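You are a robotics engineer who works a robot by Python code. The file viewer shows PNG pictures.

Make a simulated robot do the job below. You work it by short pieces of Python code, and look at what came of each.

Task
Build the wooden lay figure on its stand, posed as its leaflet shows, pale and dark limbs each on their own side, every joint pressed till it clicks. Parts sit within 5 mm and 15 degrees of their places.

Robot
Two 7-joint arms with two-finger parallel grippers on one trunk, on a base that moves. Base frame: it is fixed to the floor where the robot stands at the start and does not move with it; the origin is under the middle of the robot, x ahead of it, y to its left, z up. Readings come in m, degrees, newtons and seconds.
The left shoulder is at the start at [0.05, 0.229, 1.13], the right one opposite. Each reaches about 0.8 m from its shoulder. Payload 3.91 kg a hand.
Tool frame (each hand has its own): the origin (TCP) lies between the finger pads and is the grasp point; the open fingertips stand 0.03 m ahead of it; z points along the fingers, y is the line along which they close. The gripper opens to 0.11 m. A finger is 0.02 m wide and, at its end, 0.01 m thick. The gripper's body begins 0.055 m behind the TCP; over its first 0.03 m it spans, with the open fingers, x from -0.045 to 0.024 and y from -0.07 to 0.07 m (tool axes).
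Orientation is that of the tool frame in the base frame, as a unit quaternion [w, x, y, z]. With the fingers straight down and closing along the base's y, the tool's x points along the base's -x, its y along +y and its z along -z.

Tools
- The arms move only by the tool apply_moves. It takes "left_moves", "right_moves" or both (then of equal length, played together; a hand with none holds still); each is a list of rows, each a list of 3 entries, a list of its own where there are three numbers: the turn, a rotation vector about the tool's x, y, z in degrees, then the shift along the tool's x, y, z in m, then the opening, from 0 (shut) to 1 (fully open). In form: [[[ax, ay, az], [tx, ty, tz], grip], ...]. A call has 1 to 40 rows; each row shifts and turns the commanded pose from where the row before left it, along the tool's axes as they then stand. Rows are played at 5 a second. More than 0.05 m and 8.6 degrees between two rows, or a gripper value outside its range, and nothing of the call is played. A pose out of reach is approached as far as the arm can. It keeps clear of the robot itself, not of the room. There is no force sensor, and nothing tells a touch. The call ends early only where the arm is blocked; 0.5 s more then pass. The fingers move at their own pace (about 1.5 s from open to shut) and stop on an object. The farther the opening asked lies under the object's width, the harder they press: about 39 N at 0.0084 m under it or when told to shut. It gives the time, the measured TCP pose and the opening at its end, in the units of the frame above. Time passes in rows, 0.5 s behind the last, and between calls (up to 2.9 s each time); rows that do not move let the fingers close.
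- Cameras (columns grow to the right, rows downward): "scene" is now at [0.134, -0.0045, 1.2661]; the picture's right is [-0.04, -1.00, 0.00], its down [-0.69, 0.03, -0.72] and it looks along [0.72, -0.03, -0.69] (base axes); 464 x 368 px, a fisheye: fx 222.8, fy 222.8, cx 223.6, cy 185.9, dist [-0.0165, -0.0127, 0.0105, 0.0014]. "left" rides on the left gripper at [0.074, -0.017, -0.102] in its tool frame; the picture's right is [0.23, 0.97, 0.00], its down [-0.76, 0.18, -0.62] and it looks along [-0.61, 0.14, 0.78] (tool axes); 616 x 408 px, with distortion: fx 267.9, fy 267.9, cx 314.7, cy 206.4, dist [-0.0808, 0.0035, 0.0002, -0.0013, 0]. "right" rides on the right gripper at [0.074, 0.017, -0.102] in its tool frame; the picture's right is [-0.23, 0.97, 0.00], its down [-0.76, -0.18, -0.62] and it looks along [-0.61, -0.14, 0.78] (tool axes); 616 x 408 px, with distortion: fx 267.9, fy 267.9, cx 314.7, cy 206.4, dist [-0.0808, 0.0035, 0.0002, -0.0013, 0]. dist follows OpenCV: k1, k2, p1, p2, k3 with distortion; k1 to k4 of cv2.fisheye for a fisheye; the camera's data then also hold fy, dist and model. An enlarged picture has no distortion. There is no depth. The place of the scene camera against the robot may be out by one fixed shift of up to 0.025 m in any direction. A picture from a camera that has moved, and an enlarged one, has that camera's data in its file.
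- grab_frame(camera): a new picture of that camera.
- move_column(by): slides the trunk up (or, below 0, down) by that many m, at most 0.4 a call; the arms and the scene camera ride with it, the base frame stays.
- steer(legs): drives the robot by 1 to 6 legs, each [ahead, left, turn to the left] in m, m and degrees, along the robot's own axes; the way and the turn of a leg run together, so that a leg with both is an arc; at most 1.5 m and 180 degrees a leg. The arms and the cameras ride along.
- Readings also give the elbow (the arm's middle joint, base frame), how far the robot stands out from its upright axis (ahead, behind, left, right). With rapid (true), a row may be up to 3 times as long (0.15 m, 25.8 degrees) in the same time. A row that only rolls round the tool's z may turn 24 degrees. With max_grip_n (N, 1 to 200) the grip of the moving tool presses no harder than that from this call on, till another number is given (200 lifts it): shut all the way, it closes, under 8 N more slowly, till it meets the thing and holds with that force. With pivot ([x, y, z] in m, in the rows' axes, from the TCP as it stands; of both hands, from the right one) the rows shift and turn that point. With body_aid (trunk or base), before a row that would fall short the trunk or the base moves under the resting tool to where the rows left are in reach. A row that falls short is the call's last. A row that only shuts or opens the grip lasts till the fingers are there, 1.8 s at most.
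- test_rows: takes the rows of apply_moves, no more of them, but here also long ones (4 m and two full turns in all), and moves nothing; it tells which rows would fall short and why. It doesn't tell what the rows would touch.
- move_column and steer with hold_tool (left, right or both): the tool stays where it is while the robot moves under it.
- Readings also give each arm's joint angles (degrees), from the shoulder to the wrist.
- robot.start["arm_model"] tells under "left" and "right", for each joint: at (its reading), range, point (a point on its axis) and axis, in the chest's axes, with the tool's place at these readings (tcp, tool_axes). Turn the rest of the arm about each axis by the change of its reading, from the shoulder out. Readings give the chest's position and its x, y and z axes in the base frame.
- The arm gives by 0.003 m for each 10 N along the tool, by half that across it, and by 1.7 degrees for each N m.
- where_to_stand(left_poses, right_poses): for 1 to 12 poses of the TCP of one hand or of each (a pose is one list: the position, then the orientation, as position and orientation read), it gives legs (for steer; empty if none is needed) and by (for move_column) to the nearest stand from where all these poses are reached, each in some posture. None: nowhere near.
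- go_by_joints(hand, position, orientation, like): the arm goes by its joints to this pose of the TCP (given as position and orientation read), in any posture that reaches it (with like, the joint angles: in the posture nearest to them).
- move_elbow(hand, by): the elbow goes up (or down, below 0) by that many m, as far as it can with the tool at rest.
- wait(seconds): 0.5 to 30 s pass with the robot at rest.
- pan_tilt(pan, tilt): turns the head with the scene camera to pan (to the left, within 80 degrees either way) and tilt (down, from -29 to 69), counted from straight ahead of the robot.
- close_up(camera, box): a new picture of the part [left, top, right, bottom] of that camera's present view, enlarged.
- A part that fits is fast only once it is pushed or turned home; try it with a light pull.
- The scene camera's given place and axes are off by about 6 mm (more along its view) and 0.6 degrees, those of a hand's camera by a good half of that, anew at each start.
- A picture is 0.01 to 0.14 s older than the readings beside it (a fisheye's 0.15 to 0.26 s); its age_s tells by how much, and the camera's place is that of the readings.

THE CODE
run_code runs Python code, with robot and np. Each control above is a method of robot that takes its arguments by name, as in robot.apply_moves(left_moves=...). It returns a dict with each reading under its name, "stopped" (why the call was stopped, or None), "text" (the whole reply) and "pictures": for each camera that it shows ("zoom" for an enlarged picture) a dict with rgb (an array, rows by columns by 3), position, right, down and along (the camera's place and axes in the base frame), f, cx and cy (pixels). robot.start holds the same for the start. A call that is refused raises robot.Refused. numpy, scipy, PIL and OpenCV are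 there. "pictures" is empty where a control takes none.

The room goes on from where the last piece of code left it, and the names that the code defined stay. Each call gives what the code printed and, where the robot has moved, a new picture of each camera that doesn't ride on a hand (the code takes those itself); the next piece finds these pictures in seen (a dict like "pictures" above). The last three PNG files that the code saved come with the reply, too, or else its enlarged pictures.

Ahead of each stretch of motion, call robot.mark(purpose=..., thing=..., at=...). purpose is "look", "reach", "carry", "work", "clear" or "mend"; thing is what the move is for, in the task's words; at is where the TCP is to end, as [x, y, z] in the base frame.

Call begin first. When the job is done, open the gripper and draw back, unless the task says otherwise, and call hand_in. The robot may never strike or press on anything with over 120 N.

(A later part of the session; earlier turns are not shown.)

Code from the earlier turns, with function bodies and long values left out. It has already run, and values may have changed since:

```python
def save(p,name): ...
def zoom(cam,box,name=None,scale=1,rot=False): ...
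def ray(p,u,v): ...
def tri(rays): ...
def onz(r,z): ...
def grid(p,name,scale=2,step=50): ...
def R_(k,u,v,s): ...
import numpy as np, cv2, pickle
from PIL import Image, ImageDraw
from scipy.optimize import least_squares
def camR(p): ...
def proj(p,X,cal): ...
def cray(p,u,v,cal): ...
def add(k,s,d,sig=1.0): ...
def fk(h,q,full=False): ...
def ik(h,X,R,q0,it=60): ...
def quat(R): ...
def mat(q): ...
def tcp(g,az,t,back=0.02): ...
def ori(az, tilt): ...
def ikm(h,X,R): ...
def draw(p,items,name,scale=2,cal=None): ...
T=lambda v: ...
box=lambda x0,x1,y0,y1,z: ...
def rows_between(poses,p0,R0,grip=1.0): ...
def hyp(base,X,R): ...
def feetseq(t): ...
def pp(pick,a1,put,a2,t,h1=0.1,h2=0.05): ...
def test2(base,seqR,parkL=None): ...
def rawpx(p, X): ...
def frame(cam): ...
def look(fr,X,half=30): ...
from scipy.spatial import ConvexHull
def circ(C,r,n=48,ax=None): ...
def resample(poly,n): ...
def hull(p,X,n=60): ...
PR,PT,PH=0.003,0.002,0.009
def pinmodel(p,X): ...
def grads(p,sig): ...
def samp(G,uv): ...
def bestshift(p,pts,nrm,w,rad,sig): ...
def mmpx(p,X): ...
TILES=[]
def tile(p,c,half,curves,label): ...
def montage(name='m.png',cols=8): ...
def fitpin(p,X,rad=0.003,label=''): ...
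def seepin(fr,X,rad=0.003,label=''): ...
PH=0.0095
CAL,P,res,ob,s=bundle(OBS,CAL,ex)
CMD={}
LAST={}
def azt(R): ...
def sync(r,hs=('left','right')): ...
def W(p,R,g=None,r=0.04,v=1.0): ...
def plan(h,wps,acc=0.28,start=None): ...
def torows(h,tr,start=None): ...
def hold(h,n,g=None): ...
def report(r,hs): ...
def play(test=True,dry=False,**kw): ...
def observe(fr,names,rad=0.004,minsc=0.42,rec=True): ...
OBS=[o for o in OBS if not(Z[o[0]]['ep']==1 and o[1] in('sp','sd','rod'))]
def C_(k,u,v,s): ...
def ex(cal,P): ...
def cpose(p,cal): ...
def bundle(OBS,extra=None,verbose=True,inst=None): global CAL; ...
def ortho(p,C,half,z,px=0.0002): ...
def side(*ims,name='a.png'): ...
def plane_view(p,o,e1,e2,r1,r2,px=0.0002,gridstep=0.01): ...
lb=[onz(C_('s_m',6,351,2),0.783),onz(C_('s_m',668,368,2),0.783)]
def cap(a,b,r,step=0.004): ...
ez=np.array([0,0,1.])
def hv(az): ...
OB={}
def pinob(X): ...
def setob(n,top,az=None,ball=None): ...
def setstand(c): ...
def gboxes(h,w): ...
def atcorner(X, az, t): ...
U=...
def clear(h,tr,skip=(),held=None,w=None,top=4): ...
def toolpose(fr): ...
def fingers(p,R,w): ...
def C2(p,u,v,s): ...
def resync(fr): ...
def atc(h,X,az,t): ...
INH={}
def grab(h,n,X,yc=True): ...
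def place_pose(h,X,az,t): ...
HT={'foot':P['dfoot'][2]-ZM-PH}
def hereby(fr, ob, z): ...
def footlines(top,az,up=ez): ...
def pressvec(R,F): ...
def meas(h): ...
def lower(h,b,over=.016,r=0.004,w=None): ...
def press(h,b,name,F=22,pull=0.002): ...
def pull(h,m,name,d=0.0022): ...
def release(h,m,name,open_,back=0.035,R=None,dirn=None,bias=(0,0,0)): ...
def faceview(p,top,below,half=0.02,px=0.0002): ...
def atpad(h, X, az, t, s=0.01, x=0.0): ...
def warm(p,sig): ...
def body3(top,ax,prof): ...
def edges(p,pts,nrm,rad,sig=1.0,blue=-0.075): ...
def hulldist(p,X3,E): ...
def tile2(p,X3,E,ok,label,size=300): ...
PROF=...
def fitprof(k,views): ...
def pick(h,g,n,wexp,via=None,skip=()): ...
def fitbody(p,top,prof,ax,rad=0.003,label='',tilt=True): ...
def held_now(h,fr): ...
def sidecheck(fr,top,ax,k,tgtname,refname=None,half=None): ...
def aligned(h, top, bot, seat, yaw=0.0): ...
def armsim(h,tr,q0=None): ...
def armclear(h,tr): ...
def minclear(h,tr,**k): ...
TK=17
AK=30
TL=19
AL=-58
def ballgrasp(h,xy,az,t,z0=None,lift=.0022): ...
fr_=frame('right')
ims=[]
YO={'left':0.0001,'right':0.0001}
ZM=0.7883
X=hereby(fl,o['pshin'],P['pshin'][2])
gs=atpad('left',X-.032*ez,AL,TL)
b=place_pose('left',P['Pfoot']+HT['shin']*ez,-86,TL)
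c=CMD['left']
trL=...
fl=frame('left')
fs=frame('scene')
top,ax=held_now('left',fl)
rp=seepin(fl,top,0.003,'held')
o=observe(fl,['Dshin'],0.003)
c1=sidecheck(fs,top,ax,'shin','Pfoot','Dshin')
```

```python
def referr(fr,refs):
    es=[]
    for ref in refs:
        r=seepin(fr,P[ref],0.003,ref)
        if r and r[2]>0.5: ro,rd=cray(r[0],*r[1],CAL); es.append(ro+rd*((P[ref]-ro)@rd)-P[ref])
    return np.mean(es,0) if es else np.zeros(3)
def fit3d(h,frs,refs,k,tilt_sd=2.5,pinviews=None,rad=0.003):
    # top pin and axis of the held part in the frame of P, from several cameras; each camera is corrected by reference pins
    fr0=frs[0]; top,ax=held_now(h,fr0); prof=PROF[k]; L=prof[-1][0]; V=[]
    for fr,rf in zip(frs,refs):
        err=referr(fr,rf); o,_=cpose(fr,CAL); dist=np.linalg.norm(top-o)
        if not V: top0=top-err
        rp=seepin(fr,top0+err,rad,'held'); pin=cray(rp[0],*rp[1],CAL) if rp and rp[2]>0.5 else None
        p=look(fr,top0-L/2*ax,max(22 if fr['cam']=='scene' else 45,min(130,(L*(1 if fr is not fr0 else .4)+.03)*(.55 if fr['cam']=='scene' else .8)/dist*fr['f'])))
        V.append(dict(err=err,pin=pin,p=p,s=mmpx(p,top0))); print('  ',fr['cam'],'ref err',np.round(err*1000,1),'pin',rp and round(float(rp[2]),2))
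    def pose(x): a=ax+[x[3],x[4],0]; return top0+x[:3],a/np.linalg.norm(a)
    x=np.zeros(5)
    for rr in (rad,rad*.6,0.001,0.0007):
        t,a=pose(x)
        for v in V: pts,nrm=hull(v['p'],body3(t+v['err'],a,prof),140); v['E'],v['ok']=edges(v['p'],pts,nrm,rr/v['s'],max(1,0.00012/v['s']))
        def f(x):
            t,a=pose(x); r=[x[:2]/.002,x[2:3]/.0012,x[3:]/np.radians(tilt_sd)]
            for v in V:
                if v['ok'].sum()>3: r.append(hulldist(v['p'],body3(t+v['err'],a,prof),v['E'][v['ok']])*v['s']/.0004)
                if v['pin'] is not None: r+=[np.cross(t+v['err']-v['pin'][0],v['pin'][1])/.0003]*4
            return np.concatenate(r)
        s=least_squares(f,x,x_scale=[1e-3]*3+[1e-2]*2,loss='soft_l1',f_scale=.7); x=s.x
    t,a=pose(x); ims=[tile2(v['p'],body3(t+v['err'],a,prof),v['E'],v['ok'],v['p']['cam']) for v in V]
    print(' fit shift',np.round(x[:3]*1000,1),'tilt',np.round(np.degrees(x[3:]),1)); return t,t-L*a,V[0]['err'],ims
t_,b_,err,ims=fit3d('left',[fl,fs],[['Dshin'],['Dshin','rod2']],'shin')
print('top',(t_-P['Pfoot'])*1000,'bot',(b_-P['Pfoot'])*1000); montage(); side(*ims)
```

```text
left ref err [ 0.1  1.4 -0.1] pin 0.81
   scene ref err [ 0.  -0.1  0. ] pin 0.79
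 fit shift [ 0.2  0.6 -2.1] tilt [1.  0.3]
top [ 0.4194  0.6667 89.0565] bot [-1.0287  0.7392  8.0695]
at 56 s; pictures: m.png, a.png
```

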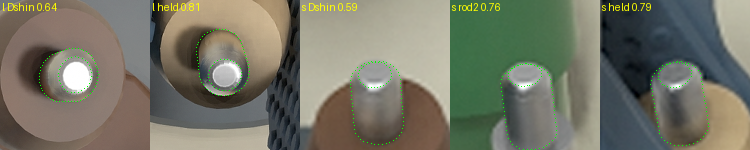

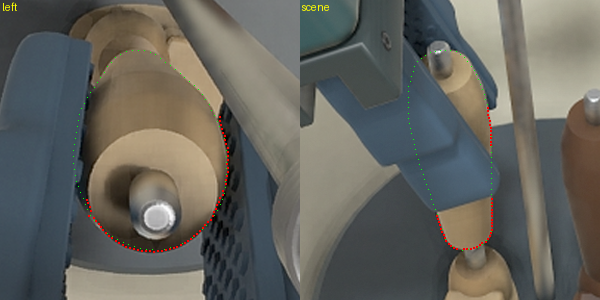

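```python
def seat(h,fr,t_,b_,tgt,name,F=22,yaw=0.0,lim=3.5):
    resync(fr); b=aligned(h,t_,b_,tgt-PH*ez,yaw); gap=b_[2]-(tgt[2]-PH)
    d=lower(h,b,over=max(min(.0135,gap-.002),.0115),r=0.002)
    assert d[2]<lim
    m,_=press(h,b,name,F); return b,m
b,m=seat('left',fl,t_,b_,P['Pfoot'],'pale shin')
m2,_=pull('left',m,'pale shin')
fs=frame('scene'); side(look(fs,P['Pfoot']+.03*ez,28)['rgb'])
```

```text
resync left [ 0.2 -0.3  3.6] [-1.1 -1.5  2. ] [0.39 0.04 0.05]
 lean 1.0 deg shift [  1.   -0.7 -17.6]
  clear: rod-finger 6.0 @1; rod-finger2 14.5 @1; rod-body 16.9 @2
left t=56.8 pos [0.5113 0.221  0.8845] lag mm [-0.7 -0.3 -2.7] rot [-0.03  0.02 -0.03] w 0.0194 q [  89   39 -101  110  -91   61  -15] chest z 1.1302
 lowered, off seat mm [-0.5 -0.5 -1.2]
left t=57.8 pos [0.5114 0.2206 0.8857] lag mm [-0.7  0.3  5.3] rot [ 0.13  0.03 -0.03] w 0.0194 q [  89   38 -101  110  -91   61  -15] chest z 1.1307
 pressed, off seat mm [ 0.6 -0.9 -0.5] force ~20 N
left t=59.1 pos [0.5112 0.2205 0.8857] lag mm [-1.4 -0.2 -2.6] rot [ 0.29  0.03 -0.03] w 0.0194 q [  89   39 -101  110  -91   61  -15] chest z 1.1298
 pulled, moved mm [-0.1 -0.1  0. ]
at 59 s; pictures: scene, a.png
```

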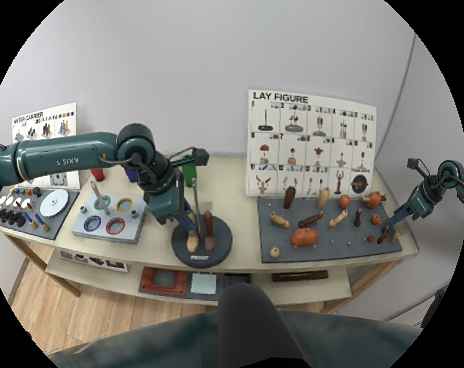

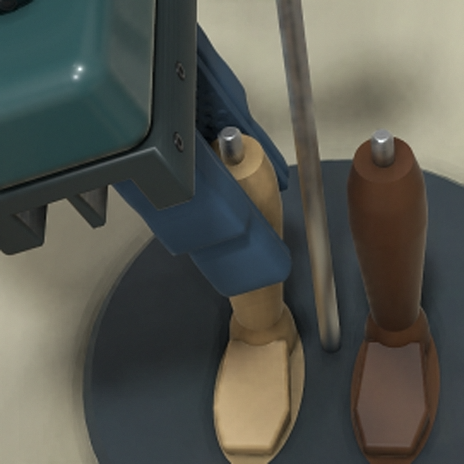

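```python
release('left',m,'pale shin',0.29,back=0.045)
P['Pshin']=P['Pfoot']+(P['Dshin']-P['Dfoot'])[2]*ez; setob('pshin',P['Pshin'])
fl=frame('left'); fs=frame('scene'); fr_=frame('right')
observe(fl,['Pshin','Dshin'],0.003); observe(fs,['Pshin','Dshin','rod2'],0.003); montage()
a=look(fs,P['pknee'],20); b=look(fr_,P['dknee']+[0.0,0.01,-.02],130)
side(plane_view(a,np.array([*P['pknee'][:2],ZM+.0095]),-hv(90),-hv(0),(-.03,.03),(-.04,.03),0.00015),plane_view(b,np.array([*P['dknee'][:2],ZM+.0095]),-hv(90),-hv(0),(-.09,.04),(-.07,.06),0.0002))
```

```text
left t=61.0 pos [0.5104 0.236  0.9271] lag mm [-0.4  1.3 -1.7] rot [-0.2   0.   -0.11] w 0.0313 q [ 93  42 -99 113 -86  65 -17] chest z 1.1324
left {'Pshin': ([-0.9, 0.6], 0.71), 'Dshin': ([-0.9, 0.4], 0.65)}
scene {'Pshin': ([-0.2, -0.3], 0.59), 'Dshin': ([-0.0, -0.1], 0.66), 'rod2': ([0.1, -0.0], 0.74)}
at 61 s; pictures: scene, m.png, a.png
```

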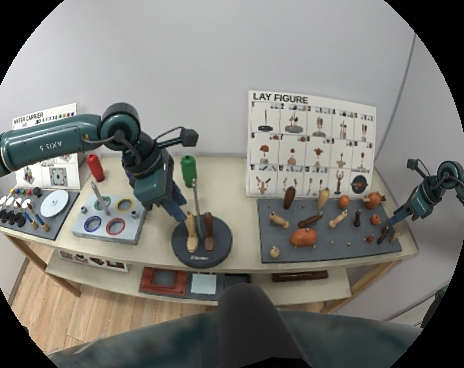

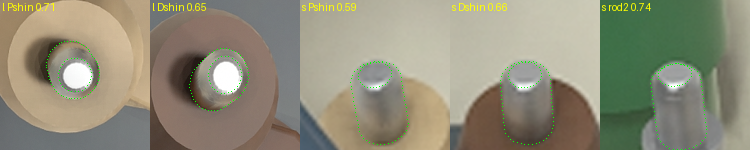

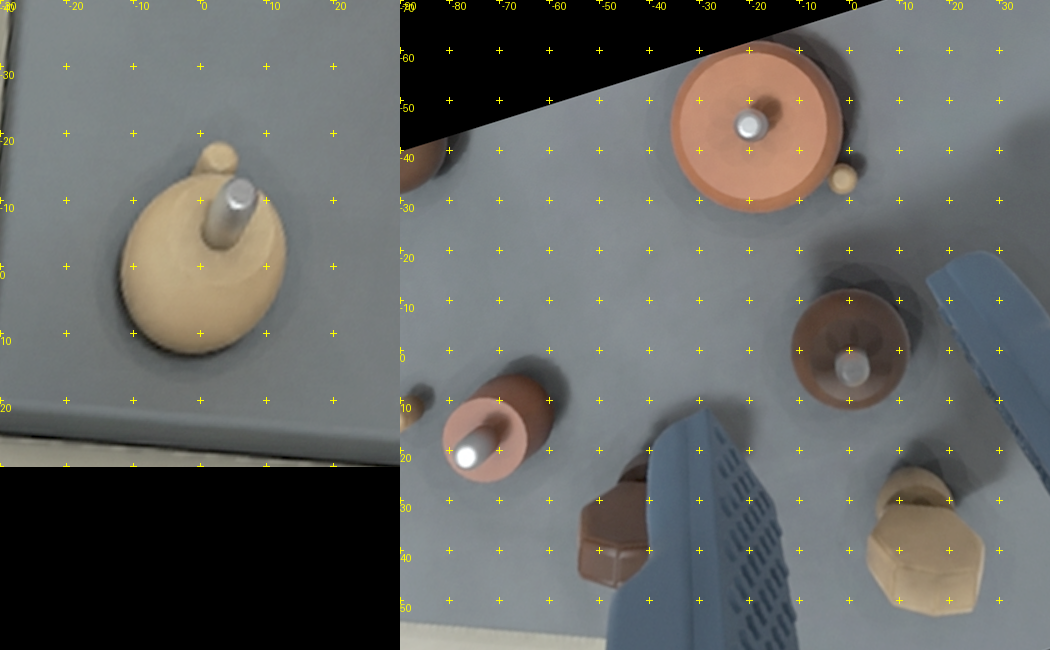

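```python
OB['peg_pknee']=cap([P['pknee'][0]+.0162,P['pknee'][1]-.0028,ZM],[P['pknee'][0]+.0162,P['pknee'][1]-.0028,ZM+.007],.003)
OB['peg_waist']=cap([P['dknee'][0]+.0343,P['dknee'][1]+.0014,ZM],[P['dknee'][0]+.0343,P['dknee'][1]+.0014,ZM+.007],.003)
AP=-16
g=ballgrasp('left',P['pknee'],AP,TL); pre=U(g,.04*ez)
c=CMD['left']
trL=plan('left',[W(c[0]+[-.07,.025,.015],ori(-72,TL),r=0.04,g=0.32),W((0.405,0.15,0.935),ori(-40,TL),r=0.06),W(*U(pre,[-.01,.012,.03]),r=0.03),W(*pre)])
clear('left',trL,top=5); armclear('left',trL); clear('left',[(g[0],g[1],.32)],skip=['pknee'])
print([minclear('left',[t]) for t in trL])
play(left=trL,dry=True)
```

```text
clear: pshin-finger 15.2 @0; pknee-finger 20.9 @12; rod-finger 24.6 @0; pelvis-finger 26.9 @12; rod-body 32.3 @0
  arm clear: rod 71 mm @12 end q [  86   -5 -104   98 -115   77   92] elbow [0.4466 0.3334 1.1087]
  clear: mat-finger 2.2 @0; peg_pknee-finger 13.2 @0; pelvis-finger 20.5 @0; pelvis-finger2 27.2 @0
['pshin-finger 15.2 @0', 'pshin-finger 17.2 @0', 'pshin-finger 34.9 @0', 'pshin-finger 50.5 @0', 'rod-finger 51.0 @0', 'rod-body 49.0 @0', 'rod-body 50.5 @0', 'rod-body 54.6 @0', 'rod-body 66.0 @0', 'pknee-finger 59.9 @0', 'pknee-finger 38.8 @0', 'pknee-finger 24.5 @0', 'pknee-finger 20.9 @0']
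13 rows: every row is in reach
at 61 s; pictures: scene
```

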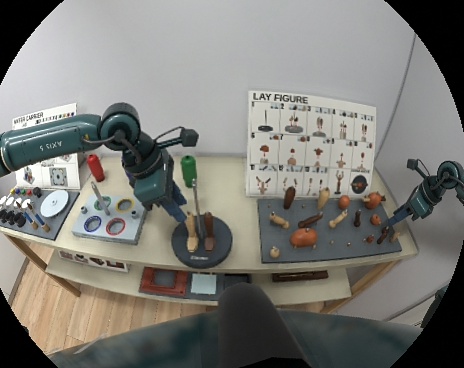

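```python
robot.mark(purpose='reach',thing='pale knee',at=g[0].tolist())
r=play(left=trL,test=False)
fl=frame('left'); fs=frame('scene')
o=observe(fl,['pknee','pup','pelvis','dup'],0.003); observe(fs,['Pshin','Dshin','rod2'],0.003); montage()
res=bundle(OBS,ex,inst=(0.0005,0.1))
for n in ['Pshin','Dshin','rod2','pknee','dknee']: print(n,P[n])
side(fl['rgb'])
```

```text
left t=64.0 pos [0.4549 0.0261 0.8573] lag mm [-1.3 -1.7 -2.9] rot [ 0.05  0.03 -0.32] w 0.0355 q [  86   -5 -104   98 -115   77   92] chest z 1.1309
left {'pknee': ([0.5, 0.5], 0.9), 'pelvis': ([1.3, 0.4], 0.72), 'dup': ([2.5, -0.2], 0.6)}
scene {'Pshin': ([-0.1, -0.3], 0.64), 'Dshin': ([0.0, -0.2], 0.7), 'rod2': ([-2.8, 0.8], 0.44)}
scene [-0.087  0.029  0.034] [ -5.22  11.57 -19.8 ] +- [0.69 0.49 1.05]
left [-0.021  0.111 -0.031] [ 2.33 -2.06  0.35] +- [0.39 0.54 0.9 ]
right [ 0.071 -0.088 -0.122] [-1.73 -0.84  2.35] +- [0.32 0.4  0.9 ]
drive [0.4  0.29] 0.001 rms 0.95 out [('scene', 'z231', 'rod2', [-3.1, 0.4]), ('scene', 'z239', 'rod2', [14.1, -3.1])]
Pshin [0.5125 0.2143 0.8987]
Dshin [0.51   0.1744 0.8985]
rod2 [0.5111 0.1948 0.9869]
pknee [0.4606 0.0266 0.8174]
dknee [ 0.4785 -0.3265  0.8175]
at 64 s; pictures: scene, m.png, a.png
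```

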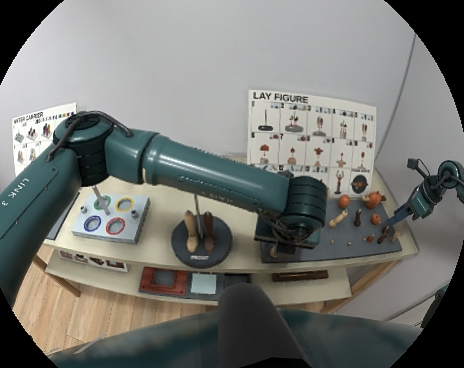

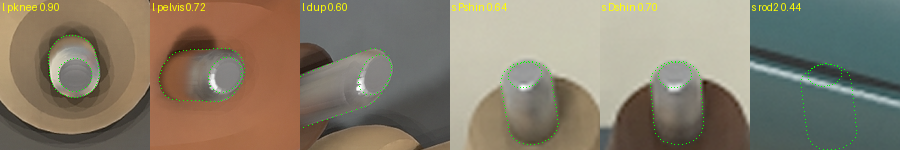

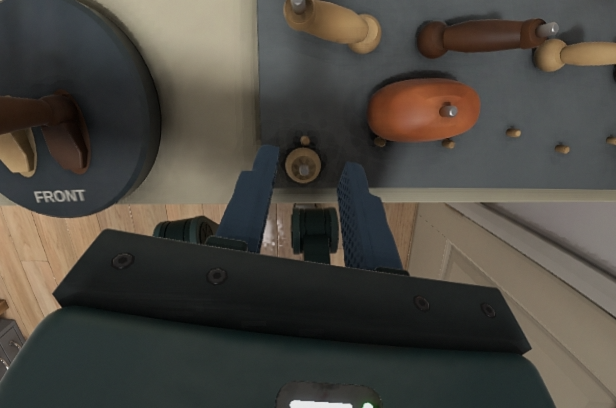

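```python
OBS=[q for q in OBS if q[0] not in('z239',)]
res=bundle(OBS,ex,inst=(0.0005,0.1),verbose=False)
ZM=0.789; HT.update(foot=.0187,shin=.0702,knee=.0187,thigh=.0702)
PROF['thigh'][-1]=(.0797,.0088); PROF['knee'][-1]=(.0282,.0078); PROF['knee'][-2]=(.0262,.0096)
def resync(fr):
    h=fr['cam']; p,R=toolpose(fr); p2=np.array(LAST[h+'_position']); p=p.copy(); p[2]=(p[2]+p2[2])/2
    print(' resync',h,np.round((p-CMD[h][0])*1000,1)); CMD[h]=(p,R)
X=hereby(fl,o['pknee'],P['pknee'][2]); resync(fl)
g=ballgrasp('left',X,AP,TL,lift=.003)
pick('left',g,'pknee',.0236)
grab('left','pknee',X)
b=place_pose('left',P['Pshin']+HT['knee']*ez,-86,TL); c=CMD['left']
trL=plan('left',[W(*U(c,[-.005,0.005,.07]),r=0.04),W((0.405,0.16,0.94),ori(-42,TL),r=0.06),W(b[0]+[-.06,.04,.03],ori(-76,TL),r=0.04),W(*U(b,[0,0.002,.017]))])
print([minclear('left',[t],held=INH['left']['held'],w=.023) for t in trL]); armclear('left',trL)
play(left=trL,dry=True)
```

```text
resync left [-1. -2. -2.]
  clear: mat-finger 3.0 @3; peg_pknee-finger 12.8 @3; pelvis-finger 18.5 @2; pelvis-finger2 27.3 @3
left t=65.8 pos [0.4556 0.0291 0.8207] lag mm [-0.7  1.9 -1. ] rot [-0.03 -0.05  0.15] w 0.0224 q [  82   -5 -107   96 -119   75   93] chest z 1.1309
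 in hand [2.7 0.1 5.6]
['peg_pknee-held 4.7 @0', 'peg_pknee-held 18.9 @0', 'pelvis-finger 47.2 @0', 'rod-body 83.5 @0', 'rod-body 60.5 @0', 'rod-body 52.0 @0', 'rod-body 50.5 @0', 'rod-body 48.4 @0', 'rod-finger 49.4 @0', 'rod-finger 50.3 @0', 'pshin-finger 39.3 @0', 'rod-finger 18.5 @0', 'pshin-held 7.6 @0', 'pshin-held 5.3 @0']
  arm clear: rod 54 mm @0 end q [ 95  39 -98 111 -83  66 -16] elbow [0.3933 0.5587 1.1493]
14 rows: every row is in reach
at 66 s; pictures: scene
```

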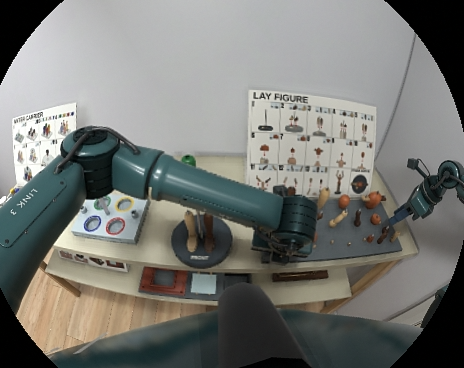

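```python
robot.mark(purpose='carry',thing='pale knee',at=b[0].tolist())
r=play(left=trL,test=False)
fl=frame('left'); fs=frame('scene')
t_,b_,err,ims=fit3d('left',[fl,fs],[['Dshin'],['Dshin','rod2']],'knee',tilt_sd=1.5)
print('top',(t_-P['Pshin'])*1000,'bot',(b_-P['Pshin'])*1000); montage(); side(*ims)
```

```text
left t=69.1 pos [0.5112 0.2216 0.9381] lag mm [-1.   0.8 -0.4] rot [-0.15 -0.18  0.39] w 0.0224 q [ 94  40 -97 111 -84  66 -16] chest z 1.1311
   left ref err [ 0.4 -1.1  0. ] pin 0.87
   scene ref err [-0.  0. -0.] pin 0.31
 fit shift [-0.4  1.  -2.1] tilt [-0.3  0.2]
top [-1.4964  4.921  34.1749] bot [-1.3327  4.778   5.9758]
at 69 s; pictures: scene, m.png, a.png
```

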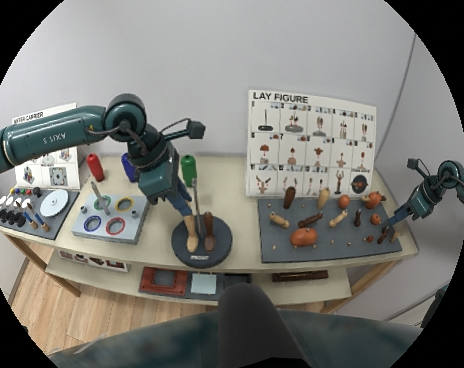

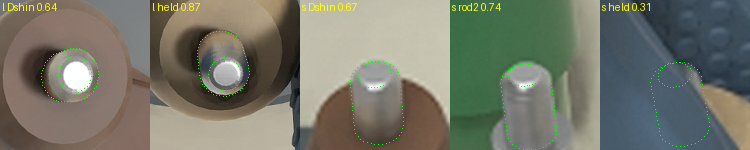

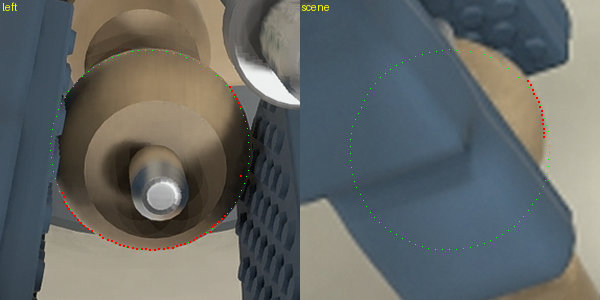

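```python
adj=np.array([0,-.0005,.0014]); t_=t_+adj; b_=t_-PROF['knee'][-1][0]*ez
b,m=seat('left',fl,t_,b_,P['Pshin'],'pale knee')
m2,_=pull('left',m,'pale knee')
fl=frame('left'); rp=seepin(fl,P['Pshin']+HT['knee']*ez,0.003,'held'); e=referr(fl,['Dshin']); print((hereby(fl,rp,P['Pshin'][2]+HT['knee'])-e-P['Pshin'])*1000); montage()
```

```text
resync left [-0.7  0.9  0.1]
 lean 0.0 deg shift [  1.5  -4.4 -16.9]
  clear: rod-finger 4.7 @1; pshin-finger 7.2 @3; rod-finger2 11.2 @1
left t=70.2 pos [0.5127 0.2185 0.9203] lag mm [-0.3  1.2 -1.9] rot [-0.07  0.05  0.02] w 0.0224 q [ 92  39 -98 110 -86  65 -16] chest z 1.1311
 lowered, off seat mm [ 0.1  1.  -0.6]
left t=71.3 pos [0.5131 0.2171 0.9208] lag mm [0.  0.8 5.3] rot [-0.06 -0.11  0.04] w 0.0224 q [ 92  39 -98 110 -86  65 -16] chest z 1.132
 pressed, off seat mm [ 0.5 -0.1 -0.8] force ~19 N
left t=72.5 pos [0.5113 0.2177 0.9202] lag mm [-2.2  0.2 -3. ] rot [-0.06  0.35 -0.12] w 0.0224 q [ 92  39 -98 110 -86  64 -16] chest z 1.1329
 pulled, moved mm [-0.9  0.8 -0.4]
[ 0.4502 -0.7239 18.8699]
at 72 s; pictures: scene, m.png
```

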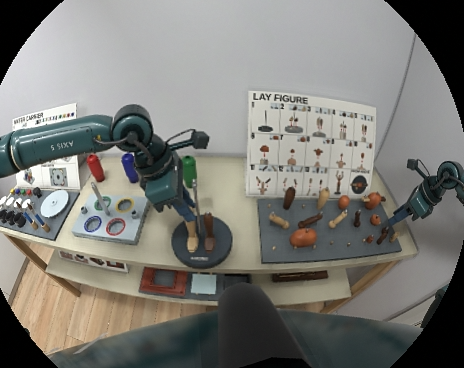

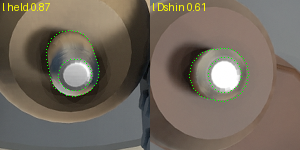

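```python
release('left',m,'pale knee',0.32,back=0.035)
P['Pknee']=P['Pshin']+HT['knee']*ez; setob('pknee',P['Pknee'])
fl=frame('left'); fs=frame('scene'); fr_=frame('right')
observe(fl,['Pknee','Dshin'],0.003); observe(fs,['Pknee','Dshin','rod2'],0.003); o=observe(fr_,['dknee','waist'],0.003); montage()
X=hereby(fr_,o['dknee'],P['dknee'][2]); resync(fr_)
PARK=(np.array([0.445,0.46,1.07]),ori(-80,80))
trL=plan('left',[W(CMD['left'][0]+[-.005,.05,.05],ori(-85,30),r=0.05),W(*PARK,g=1.0)])
g=ballgrasp('right',X,AK,TK,lift=.003)
trR=plan('right',[W(*g,v=0.35)]); trR=hold('right',len(trL)-len(trR))+trR
clear('left',trL); clear('right',trR,skip=['dknee'])
trR+=[trR[-1],(g[0],g[1],0.0)]
robot.mark(purpose='reach',thing='dark knee (left hand draws back)',at=g[0].tolist())
r=play(left=trL,right=trR)
fl=frame('left'); side(fl['rgb'])
```

```text
left t=74.3 pos [0.5112 0.23   0.9538] lag mm [-1.4  1.5 -0.2] rot [-0.06 -0.14 -0.12] w 0.0357 q [ 95  41 -96 112 -82  68 -17] chest z 1.133
left {'Pknee': ([0.2, 0.2], 0.74), 'Dshin': ([0.2, 0.1], 0.64)}
scene {'Pknee': ([-0.1, 0.3], 0.59), 'Dshin': ([-0.1, -0.0], 0.66), 'rod2': ([0.1, -0.0], 0.76)}
right {'dknee': ([0.0, -0.3], 0.71), 'waist': ([-0.0, -0.6], 0.69)}
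 resync right [ 1.6 -1.4 -1.6]
  clear: rod-finger 18.9 @0; pknee-finger 22.5 @0; rod-finger2 27.6 @0; pshin-finger 37.8 @0
  clear: mat-finger 3.0 @11; dhand-finger2 8.1 @11; phand-finger2 11.6 @11; dhand-finger 13.1 @11
left t=77.7 pos [0.4442 0.4617 1.0685] lag mm [-0.8  1.7 -1.5] rot [ 0.01  0.08 -0.32] w 0.1099 q [ 78  98 -85 110  -9  68 -93] chest z 1.1288
right t=77.7 pos [ 0.4746 -0.3275  0.821 ] lag mm [-0.9  0.6 -0.7] rot [-0.07 -0.29 -0.02] w 0.022 q [ 102   91 -125  102  -88   51  -22] chest z 1.1288
at 78 s; pictures: scene, m.png, a.png
```

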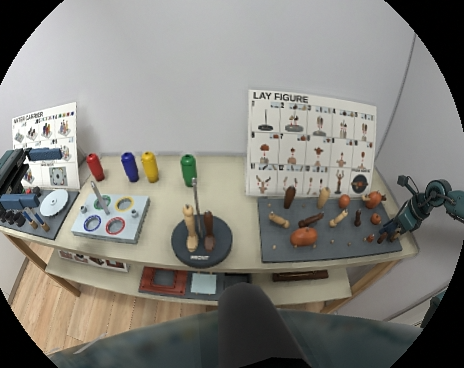

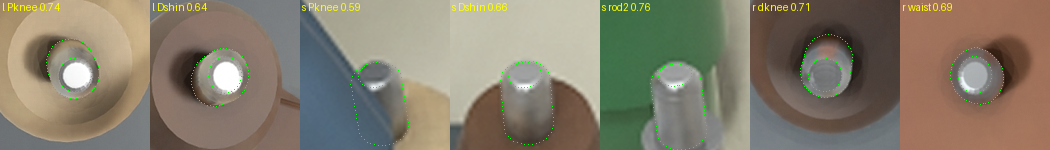

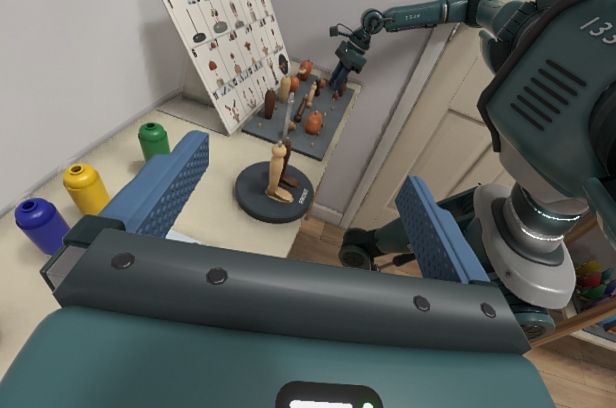

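```python
fs=frame('scene'); observe(fl,['Pknee','Dshin','rod2'],0.003); observe(fs,['Pknee','Dshin','rod2'],0.003)
def grab(h,n,X,yc=True):
    p,R=CMD[h]; dz=(toolpose(frame(h))[0][2]+LAST[h+'_position'][2])/2-p[2]; p=p+0.6*dz*ez
    v=R.T@(np.array(X)-p); print(' in hand',np.round(v*1000,1))
    if yc: v[1]=YO[h]
    INH[h]=dict(n=n,v=v,R=R.copy(),held=np.c_[(OB[n][:,:3]-p)@R,OB[n][:,3]]); del OB[n]
grab('right','dknee',X)
b=place_pose('right',P['Dshin']+HT['knee']*ez,80,TK); c=CMD['right']
trR=plan('right',[W(*U(c,[0,0,.115]),r=0.05),W(b[0]+[-.005,-.10,.04],ori(70,TK),r=0.08),W(*U(b,[0,-.002,.017]))])
clear('right',trR,held=INH['right']['held'],w=.022,top=7); armclear('right',trR)
robot.mark(purpose='carry',thing='dark knee',at=b[0].tolist())
r=play(right=trR)
fl=frame('left'); fs=frame('scene'); fr_=frame('right')
t_,b_,err,ims=fit3d('right',[fr_,fs,fl],[['Pknee'],['Pknee','rod2'],['Pknee','rod2']],'knee',tilt_sd=1.5)
print('top',(t_-P['Dshin'])*1000,'bot',(b_-P['Dshin'])*1000); montage(); side(*ims)
```

```text
left {'Pknee': ([0.1, 0.2], 0.61), 'Dshin': ([0.1, -0.0], 0.43), 'rod2': ([0.0, -0.3], 0.75)}
scene {'Pknee': ([0.0, 0.5], 0.73), 'Dshin': ([-0.0, 0.1], 0.65), 'rod2': ([0.2, 0.1], 0.75)}
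 in hand [2.4 0.1 4.9]
  clear: dshin-held 2.9 @16; rod-finger 8.9 @16; mat-finger 9.1 @0; rod-held 9.6 @16; phand-finger2 11.2 @0; dshin-finger 13.3 @16; phand-finger 13.4 @0
  arm clear: rod 102 mm @16 end q [ 102   21 -105  104  -82   60    1] elbow [ 0.4324 -0.1714  1.1861]
right t=81.6 pos [0.5099 0.1684 0.936 ] lag mm [ 0.6 -0.4 -2.1] rot [-0.13 -0.21 -0.04] w 0.022 q [  99   21 -103  104  -84   62    1] chest z 1.1306
   right ref err [-1.5  0.4  0.2] pin 0.83
   scene ref err [-0.1 -0.2 -0.1] pin 0.09
   left ref err [-0.2 -0.  -0. ] pin 0.57
 fit shift [-0.1 -1.4  0.7] tilt [-5.3 -0.7]
top [-0.3376 -2.7181 34.3353] bot [ 2.302  -2.3153  6.262 ]
at 82 s; pictures: scene, m.png, a.png
```

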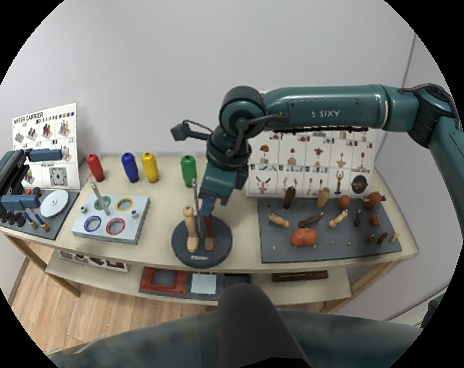

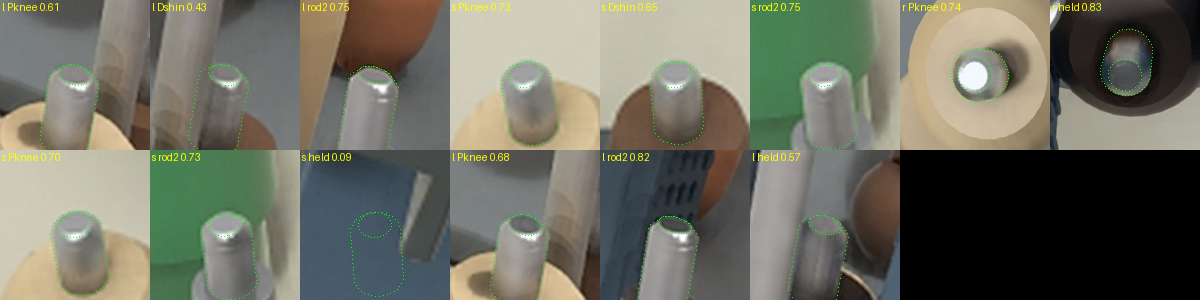

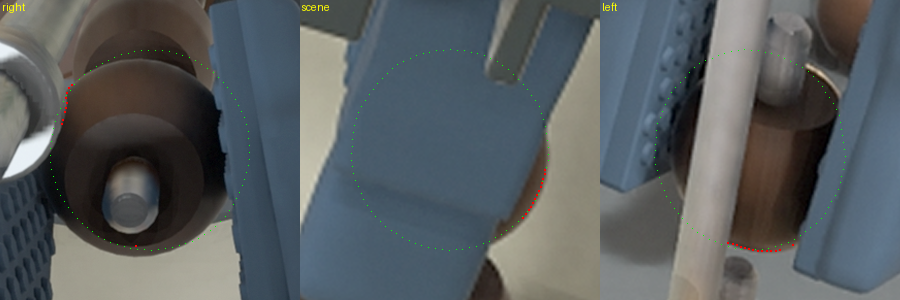

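```python
def overlay(fr,top,ax,k,err,half,label='',size=440):
    prof=PROF[k]; L=prof[-1][0]; p=look(fr,top+err-L/2*ax,half); X3=body3(top+err,ax,prof); uv=proj(p,X3,CAL); hp=resample(uv[ConvexHull(uv).vertices],90)[0]
    ex_=[proj(p,circ(top+err-PH*ax,prof[0][1],40,ax),CAL),proj(p,circ(top+err,PT,20,ax),CAL)]
    c=(hp.max(0)+hp.min(0))/2; hf=(hp.max(0)-hp.min(0)).max()*.8; k_=size/(2*hf); M=np.array([[k_,0,size/2-k_*c[0]],[0,k_,size/2-k_*c[1]]])
    im=Image.fromarray(cv2.warpAffine((255*(p['rgb']/255.)**.55).astype(np.uint8),M,(size,size),flags=cv2.INTER_CUBIC)); d=ImageDraw.Draw(im)
    for q in [hp]+ex_:
        for u,v in (q-c)*k_+size/2: d.rectangle([u-.4,v-.4,u+.4,v+.4],fill=(0,255,0))
    return im
_,ax=held_now('right',fr_)
side(overlay(fr_,t_,ax,'knee',err,60),overlay(fl,t_,ax,'knee',np.array([-.0002,0,0]),45),overlay(fs,t_,ax,'knee',np.array([-.0001,-.0002,-.0001]),20))
```

```text
at 82 s; pictures: a.png
```

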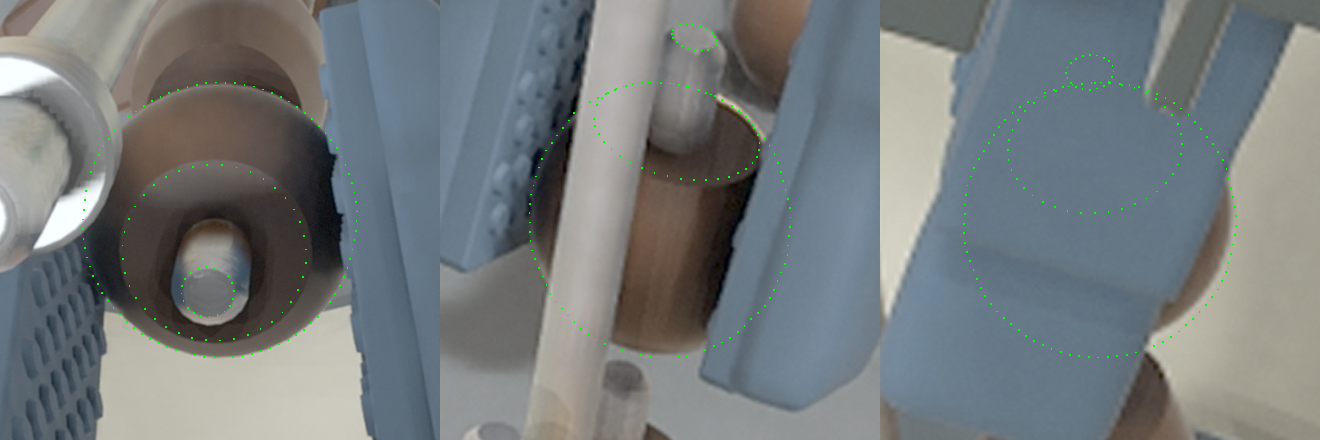

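```python
t_=t_+[0,.0003,0]; b_=t_-PROF['knee'][-1][0]*ax
b,m=seat('right',fr_,t_,b_,P['Dshin'],'dark knee')
m2,_=pull('right',m,'dark knee')
fl=frame('left'); P['Dknee']=P['Dshin']+HT['knee']*ez
side(overlay(fl,P['Dknee'],ez,'knee',referr(fl,['Pknee','rod2']),45)); TILES.clear()
```

```text
resync right [-1.7  1.  -2. ]
 lean 0.1 deg shift [  0.3   2.4 -15.6]
  clear: dshin-finger 4.4 @3; rod-finger 8.3 @1; rod-body 11.3 @3
right t=82.6 pos [0.5091 0.1718 0.9217] lag mm [ 1.2 -0.4  0.7] rot [-0.1  -0.04 -0.1 ] w 0.022 q [  98   20 -104  103  -86   61    2] chest z 1.1306
 lowered, off seat mm [ 1.5 -0.3  1.9]
right t=83.7 pos [0.5101 0.1735 0.9206] lag mm [2.1 0.4 6.4] rot [ 0.2  -0.28  0.2 ] w 0.022 q [  97   20 -104  103  -86   60    2] chest z 1.1312
 pressed, off seat mm [1.6 0.9 0.5] force ~24 N
right t=85.1 pos [0.5101 0.1735 0.9192] lag mm [ 0.7  0.7 -4. ] rot [-0.02 -0.02  0.23] w 0.0219 q [  97   20 -104  103  -86   61    1] chest z 1.131
 pulled, moved mm [ 1.1  0.5 -1.4]
at 85 s; pictures: scene, a.png
```

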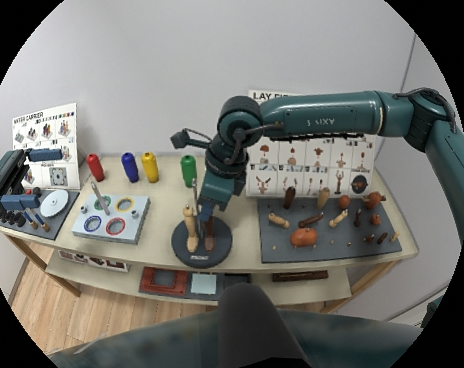

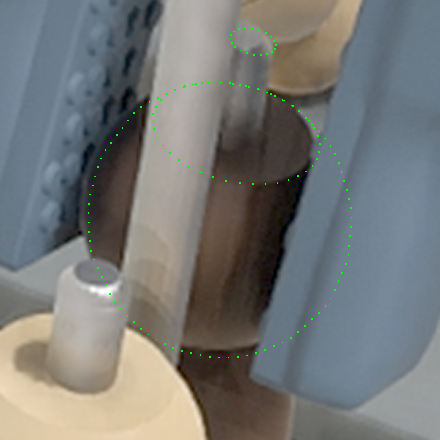

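```python
release('right',(m+m2)/2,'dark knee',0.32,back=0.035)
setob('dknee',P['Dknee'])
fl=frame('left'); fs=frame('scene'); fr_=frame('right')
observe(fr_,['Pknee','Dknee'],0.003); observe(fs,['Pknee','Dknee','rod2'],0.003); observe(fl,['Pknee','rod2'],0.003); montage()
a=zoom('scene',[235,75,385,215]); a['cam']='scene'; a['ep']=1
b=zoom('left',[130,0,330,140]); b['cam']='left'; b['ep']=1
lf=lambda k:np.array([lb[0],lb[0]+0.28*np.array([k,0,np.sqrt(1-k*k)]),lb[1]+0.28*np.array([k,0,np.sqrt(1-k*k)]),lb[1],lb[0]])
it=[(lf(.17),'lime'),(lf(.26),'red')]
side(draw(a,it,None,1),draw(b,it,None,1))
```

```text
right t=86.8 pos [0.5096 0.1629 0.954 ] lag mm [ 1.4 -0.3  0.3] rot [-0.08  0.14 -0.23] w 0.0359 q [ 100   22 -101  104  -82   64    1] chest z 1.1312
right {'Pknee': ([0.3, 1.4], 0.73), 'Dknee': ([0.4, 1.1], 0.86)}
scene {'Pknee': ([-0.1, 0.3], 0.74), 'rod2': ([0.1, -0.0], 0.72)}
left {'Pknee': ([0.1, 0.2], 0.65), 'rod2': ([0.0, -0.1], 0.84)}
at 87 s; pictures: scene, m.png, a.png
```

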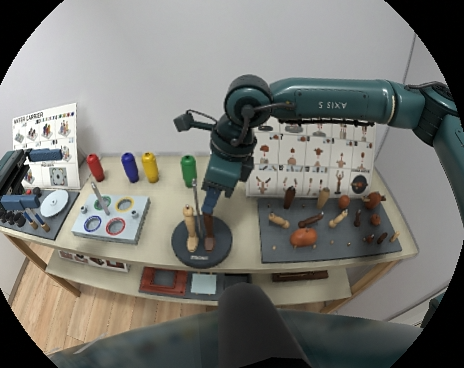

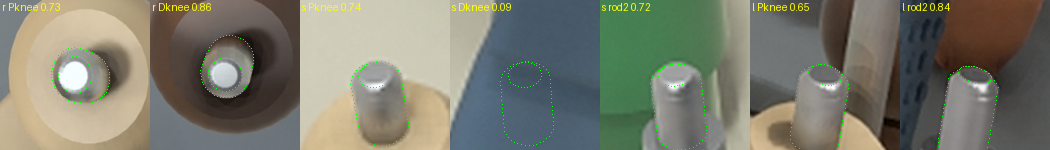

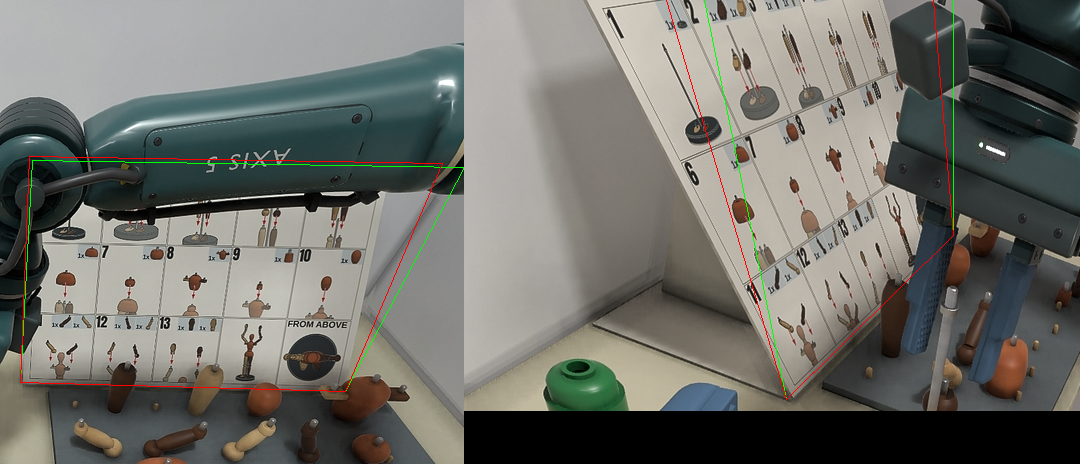

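```python
OB['leaflet']=np.array([[*(lb[0]*(1-a)+lb[1]*a+hgt*np.array([.40,0,.917])),0.001] for a in np.linspace(0,1,40) for hgt in np.arange(0,0.3,0.01)])
res=bundle(OBS,ex,inst=(0.0005,0.1))
for n in ['Pknee','Dknee','rod2','pthigh','dthigh']: print(n,P[n])
TT=10; AT=72
g=atpad('right',P['pthigh']-.032*ez,AT,TT); pre=U(g,.052*ez-.004*hv(AT)); c=CMD['right']
trR=plan('right',[W(*U(c,[0.005,-.04,.012]),r=0.03),W(*U(pre,[-.015,.05,.035]),r=0.06,g=0.36),W(*pre)])
clear('right',trR); armclear('right',trR); clear('right',[(g[0],g[1],.36)],skip=['pthigh'])
robot.mark(purpose='reach',thing='pale thigh',at=g[0].tolist())
r=play(right=trR)
fl=frame('left'); fs=frame('scene'); fr_=frame('right')
o=observe(fr_,['pthigh','dthigh','dup','pup'],0.003); observe(fs,['Pknee','Dknee','rod2'],0.003); observe(fl,['Pknee','rod2'],0.003); montage()
```

```text
scene [-0.079  0.019 -0.002] [ -5.12  11.5  -19.84] +- [0.64 0.47 0.84]
left [-0.005  0.114 -0.05 ] [ 2.36 -2.06  0.36] +- [0.36 0.47 0.73]
right [ 0.055 -0.079 -0.137] [-1.72 -1.01  2.27] +- [0.3  0.37 0.72]
drive [0.53 0.19] -0.001 rms 0.54 out []
Pknee [0.5123 0.2144 0.9169]
Dknee [0.5102 0.1744 0.9171]
rod2 [0.5112 0.1945 0.987 ]
pthigh [ 0.5964 -0.1365  0.8695]
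dthigh [ 0.6047 -0.0369  0.8694]
  clear: dknee-finger 19.8 @0; pthigh-finger 20.4 @10; rod-finger 20.9 @0; rod-finger2 28.7 @0
  arm clear: leaflet 122 mm @10 end q [  97   56 -107   92  -80   71  -39] elbow [ 0.3302 -0.3262  1.1498]
  clear: leaflet-finger 31.7 @0; mat-finger 36.9 @0; dup-finger 37.0 @0; pfore-finger 37.8 @0
right t=89.5 pos [ 0.5963 -0.1439  0.9089] lag mm [ 2.2 -0.6  1.7] rot [ 0.1  -0.01  0.2 ] w 0.0394 q [  97   55 -106   90  -80   71  -40] chest z 1.1339
right {'pthigh': ([0.0, 0.2], 0.75)}
scene {'Pknee': ([-0.1, 0.1], 0.72), 'Dknee': ([-0.1, -0.7], 0.66), 'rod2': ([-0.1, -0.0], 0.75)}
left {'Pknee': ([-0.0, -0.1], 0.65), 'rod2': ([0.0, -0.1], 0.76)}
at 89 s; pictures: scene, m.png
```

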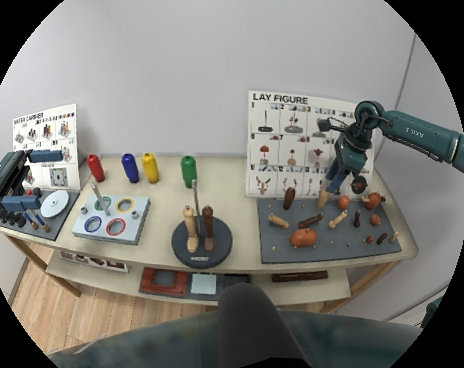

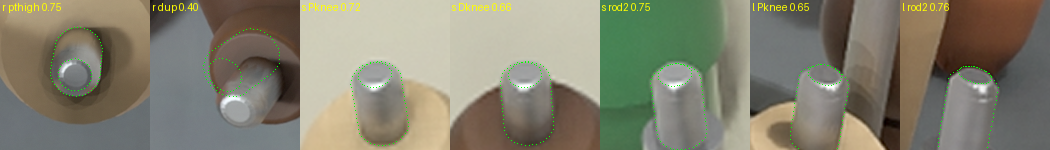

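```python
X=hereby(fr_,o['pthigh'],P['pthigh'][2]); resync(fr_)
g=atpad('right',X-.032*ez,AT,TT)
pick('right',g,'pthigh',.0262)
grab('right','pthigh',X)
b=place_pose('right',P['Pknee']+HT['thigh']*ez,80,TT); c=CMD['right']
trR=plan('right',[W(*U(c,[0,0,.125]),r=0.04),W(b[0]+[.062,-.08,.045],ori(78,TT),r=0.06),W(b[0]+[.055,.02,.035],ori(80,TT),r=0.03),W(b[0]+[.012,.016,.024],ori(80,TT),r=0.01,v=.6),W(*U(b,[0,.003,.017]),v=.5)])
print([minclear('right',[t],held=INH['right']['held'],w=.026) for t in trR]); armclear('right',trR)
play(right=trR,dry=True)
```

```text
resync right [ 2.1 -1.4  1.4]
  clear: leaflet-finger 31.8 @4; mat-finger 36.9 @4; dup-finger 37.0 @4; pfore-finger 37.7 @4
right t=91.5 pos [ 0.5942 -0.1393  0.8539] lag mm [-1.1  0.3 -1.3] rot [-0.19 -0.32 -0.41] w 0.0251 q [  91   54 -108   89  -83   65  -39] chest z 1.1339
 in hand [  5.7   0.1 -14.3]
['leaflet-held 38.3 @0', 'head-held 41.7 @0', 'head-held 49.1 @0', 'pfore-held 74.1 @0', 'dthigh-held 75.5 @0', 'dthigh-held 56.9 @0', 'dthigh-held 63.7 @0', 'pup-held 90.9 @0', 'pup-held 106.4 @0', 'rod-finger 68.3 @0', 'rod-finger 38.4 @0', 'rod-finger 29.1 @0', 'rod-finger 31.1 @0', 'pknee-held 20.3 @0', 'pknee-held 6.2 @0', 'rod-held 2.2 @0']
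  arm clear: leaflet 103 mm @0 end q [105   9 -99  92 -76  73   1] elbow [ 0.4398 -0.1096  1.2088]
16 rows: every row is in reach
at 92 s; pictures: scene
```

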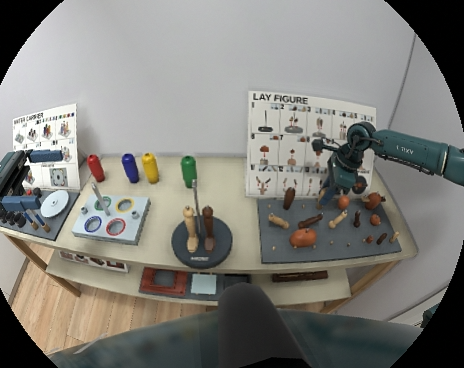

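```python
trR=plan('right',[W(*U(c,[0,0,.125]),r=0.04),W(b[0]+[.062,-.08,.045],ori(78,TT),r=0.06),W(b[0]+[.055,.022,.035],ori(80,TT),r=0.03),W(b[0]+[.012,.018,.024],ori(80,TT),r=0.01,v=.6),W(*U(b,[0,.005,.017]),v=.5)])
robot.mark(purpose='carry',thing='pale thigh',at=b[0].tolist())
r=play(right=trR,test=False)
fl=frame('left'); fs=frame('scene'); fr_=frame('right')
t_,b_,err,ims=fit3d('right',[fr_,fs,fl],[['rod2'],['Dknee','rod2'],['Pknee']],'thigh')
print('top',(t_-P['Pknee'])*1000,'bot',(b_-P['Pknee'])*1000); montage(); side(*ims)
```

```text
right t=95.1 pos [0.5134 0.2186 0.9865] lag mm [ 1.7  2.2 -2.6] rot [-0.15  0.01 -0.26] w 0.0251 q [ 106    8 -100   91  -75   72    1] chest z 1.1329
   right ref err [-1.5 -0.7  0.9] pin 0.81
   scene ref err [0.3 0.2 0.3] pin 0.29
   left ref err [0. 0. 0.] pin 0.74
 fit shift [0.5 0.4 0.9] tilt [ 0.3 -1. ]
top [ 1.6668  6.8672 86.0904] bot [1.1927 7.9301 6.3989]
at 95 s; pictures: scene, m.png, a.png
```

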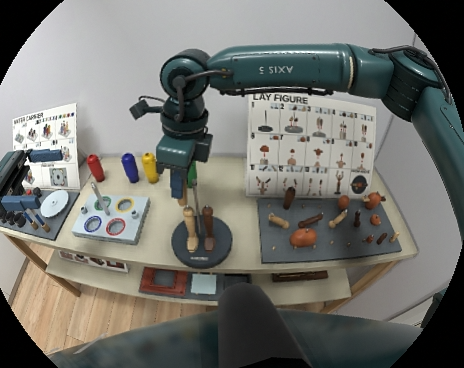

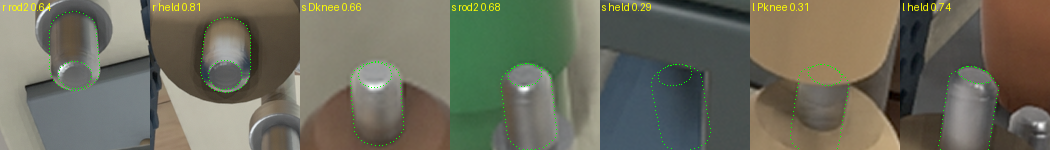

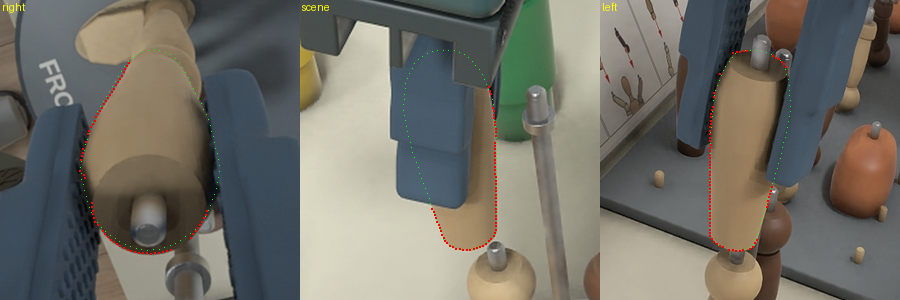

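```python
b,m=seat('right',fr_,t_,b_,P['Pknee'],'pale thigh')
m2,_=pull('right',m,'pale thigh')
fl=frame('left'); fs=frame('scene'); P['Pthigh']=P['Pknee']+HT['thigh']*ez
side(overlay(fl,P['Pthigh'],ez,'thigh',referr(fl,['Dknee']),70),overlay(fs,P['Pthigh'],ez,'thigh',referr(fs,['Dknee','rod2']),35)); TILES.clear()
```

```text
resync right [-0.5  0.6 -1.9]
 lean 0.8 deg shift [ -1.2  -7.9 -15.9]
  clear: rod-finger2 3.2 @4; rod-finger 3.6 @2; rod-slide 27.9 @4
right t=96.6 pos [0.512  0.2108 0.972 ] lag mm [2.3 0.9 0.1] rot [ 0.11 -0.25  0.62] w 0.0251 q [ 105    9 -102   93  -77   71    1] chest z 1.133
 lowered, off seat mm [2.3 1.4 1.2]
right t=97.9 pos [0.5115 0.2113 0.9724] lag mm [1.7 0.9 7.5] rot [ 0.32 -0.66  0.43] w 0.0251 q [ 104    9 -102   93  -77   70    2] chest z 1.1319
 pressed, off seat mm [1.1 2.  1.2] force ~26 N
right t=99.2 pos [0.5119 0.2124 0.972 ] lag mm [ 1.2  0.7 -2.7] rot [-0.14 -0.3   0.54] w 0.0251 q [ 104    8 -102   93  -77   71    2] chest z 1.1326
 pulled, moved mm [ 0.9  1.2 -0.3]
at 99 s; pictures: scene, a.png
```

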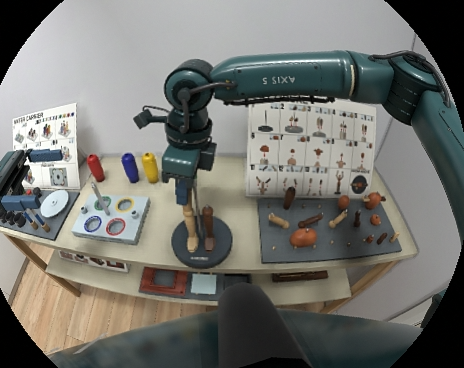

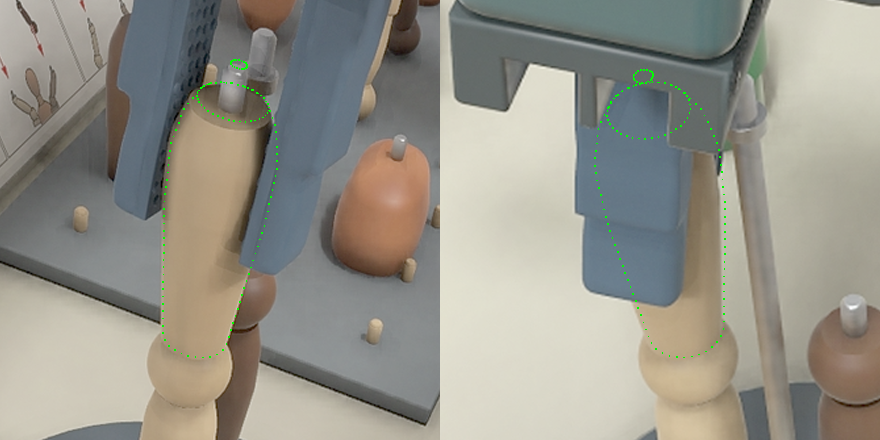

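```python
release('right',m-[0.0005,0.001,0],'pale thigh',0.35,back=0.06)
setob('pthigh',P['Pthigh'])
fl=frame('left'); fs=frame('scene'); fr_=frame('right')
observe(fr_,['Pthigh','rod2','Dknee'],0.003); observe(fs,['Dknee','rod2'],0.003); observe(fl,['Pthigh','rod2','Dknee'],0.003); montage()
c=(P['Pknee']+P['Dknee'])/2-.02*ez
side(look(fl,c,42)['rgb'],look(fs,c,22)['rgb'])
```

```text
right t=101.2 pos [0.5086 0.2019 1.0311] lag mm [ 0.5  0.2 -0.7] rot [-0.14 -0.3   0.54] w 0.039 q [109  10 -97  93 -72  77   0] chest z 1.1328
right {'Pthigh': ([-0.7, -0.9], 0.74), 'rod2': ([-0.6, -0.7], 0.79), 'Dknee': ([-0.4, -0.8], 0.44)}
scene {'Dknee': ([0.0, -0.7], 0.67), 'rod2': ([0.2, -0.3], 0.71)}
left {'Pthigh': ([-0.2, 0.3], 0.65), 'rod2': ([-0.0, 0.1], 0.75)}
at 101 s; pictures: scene, m.png, a.png
```

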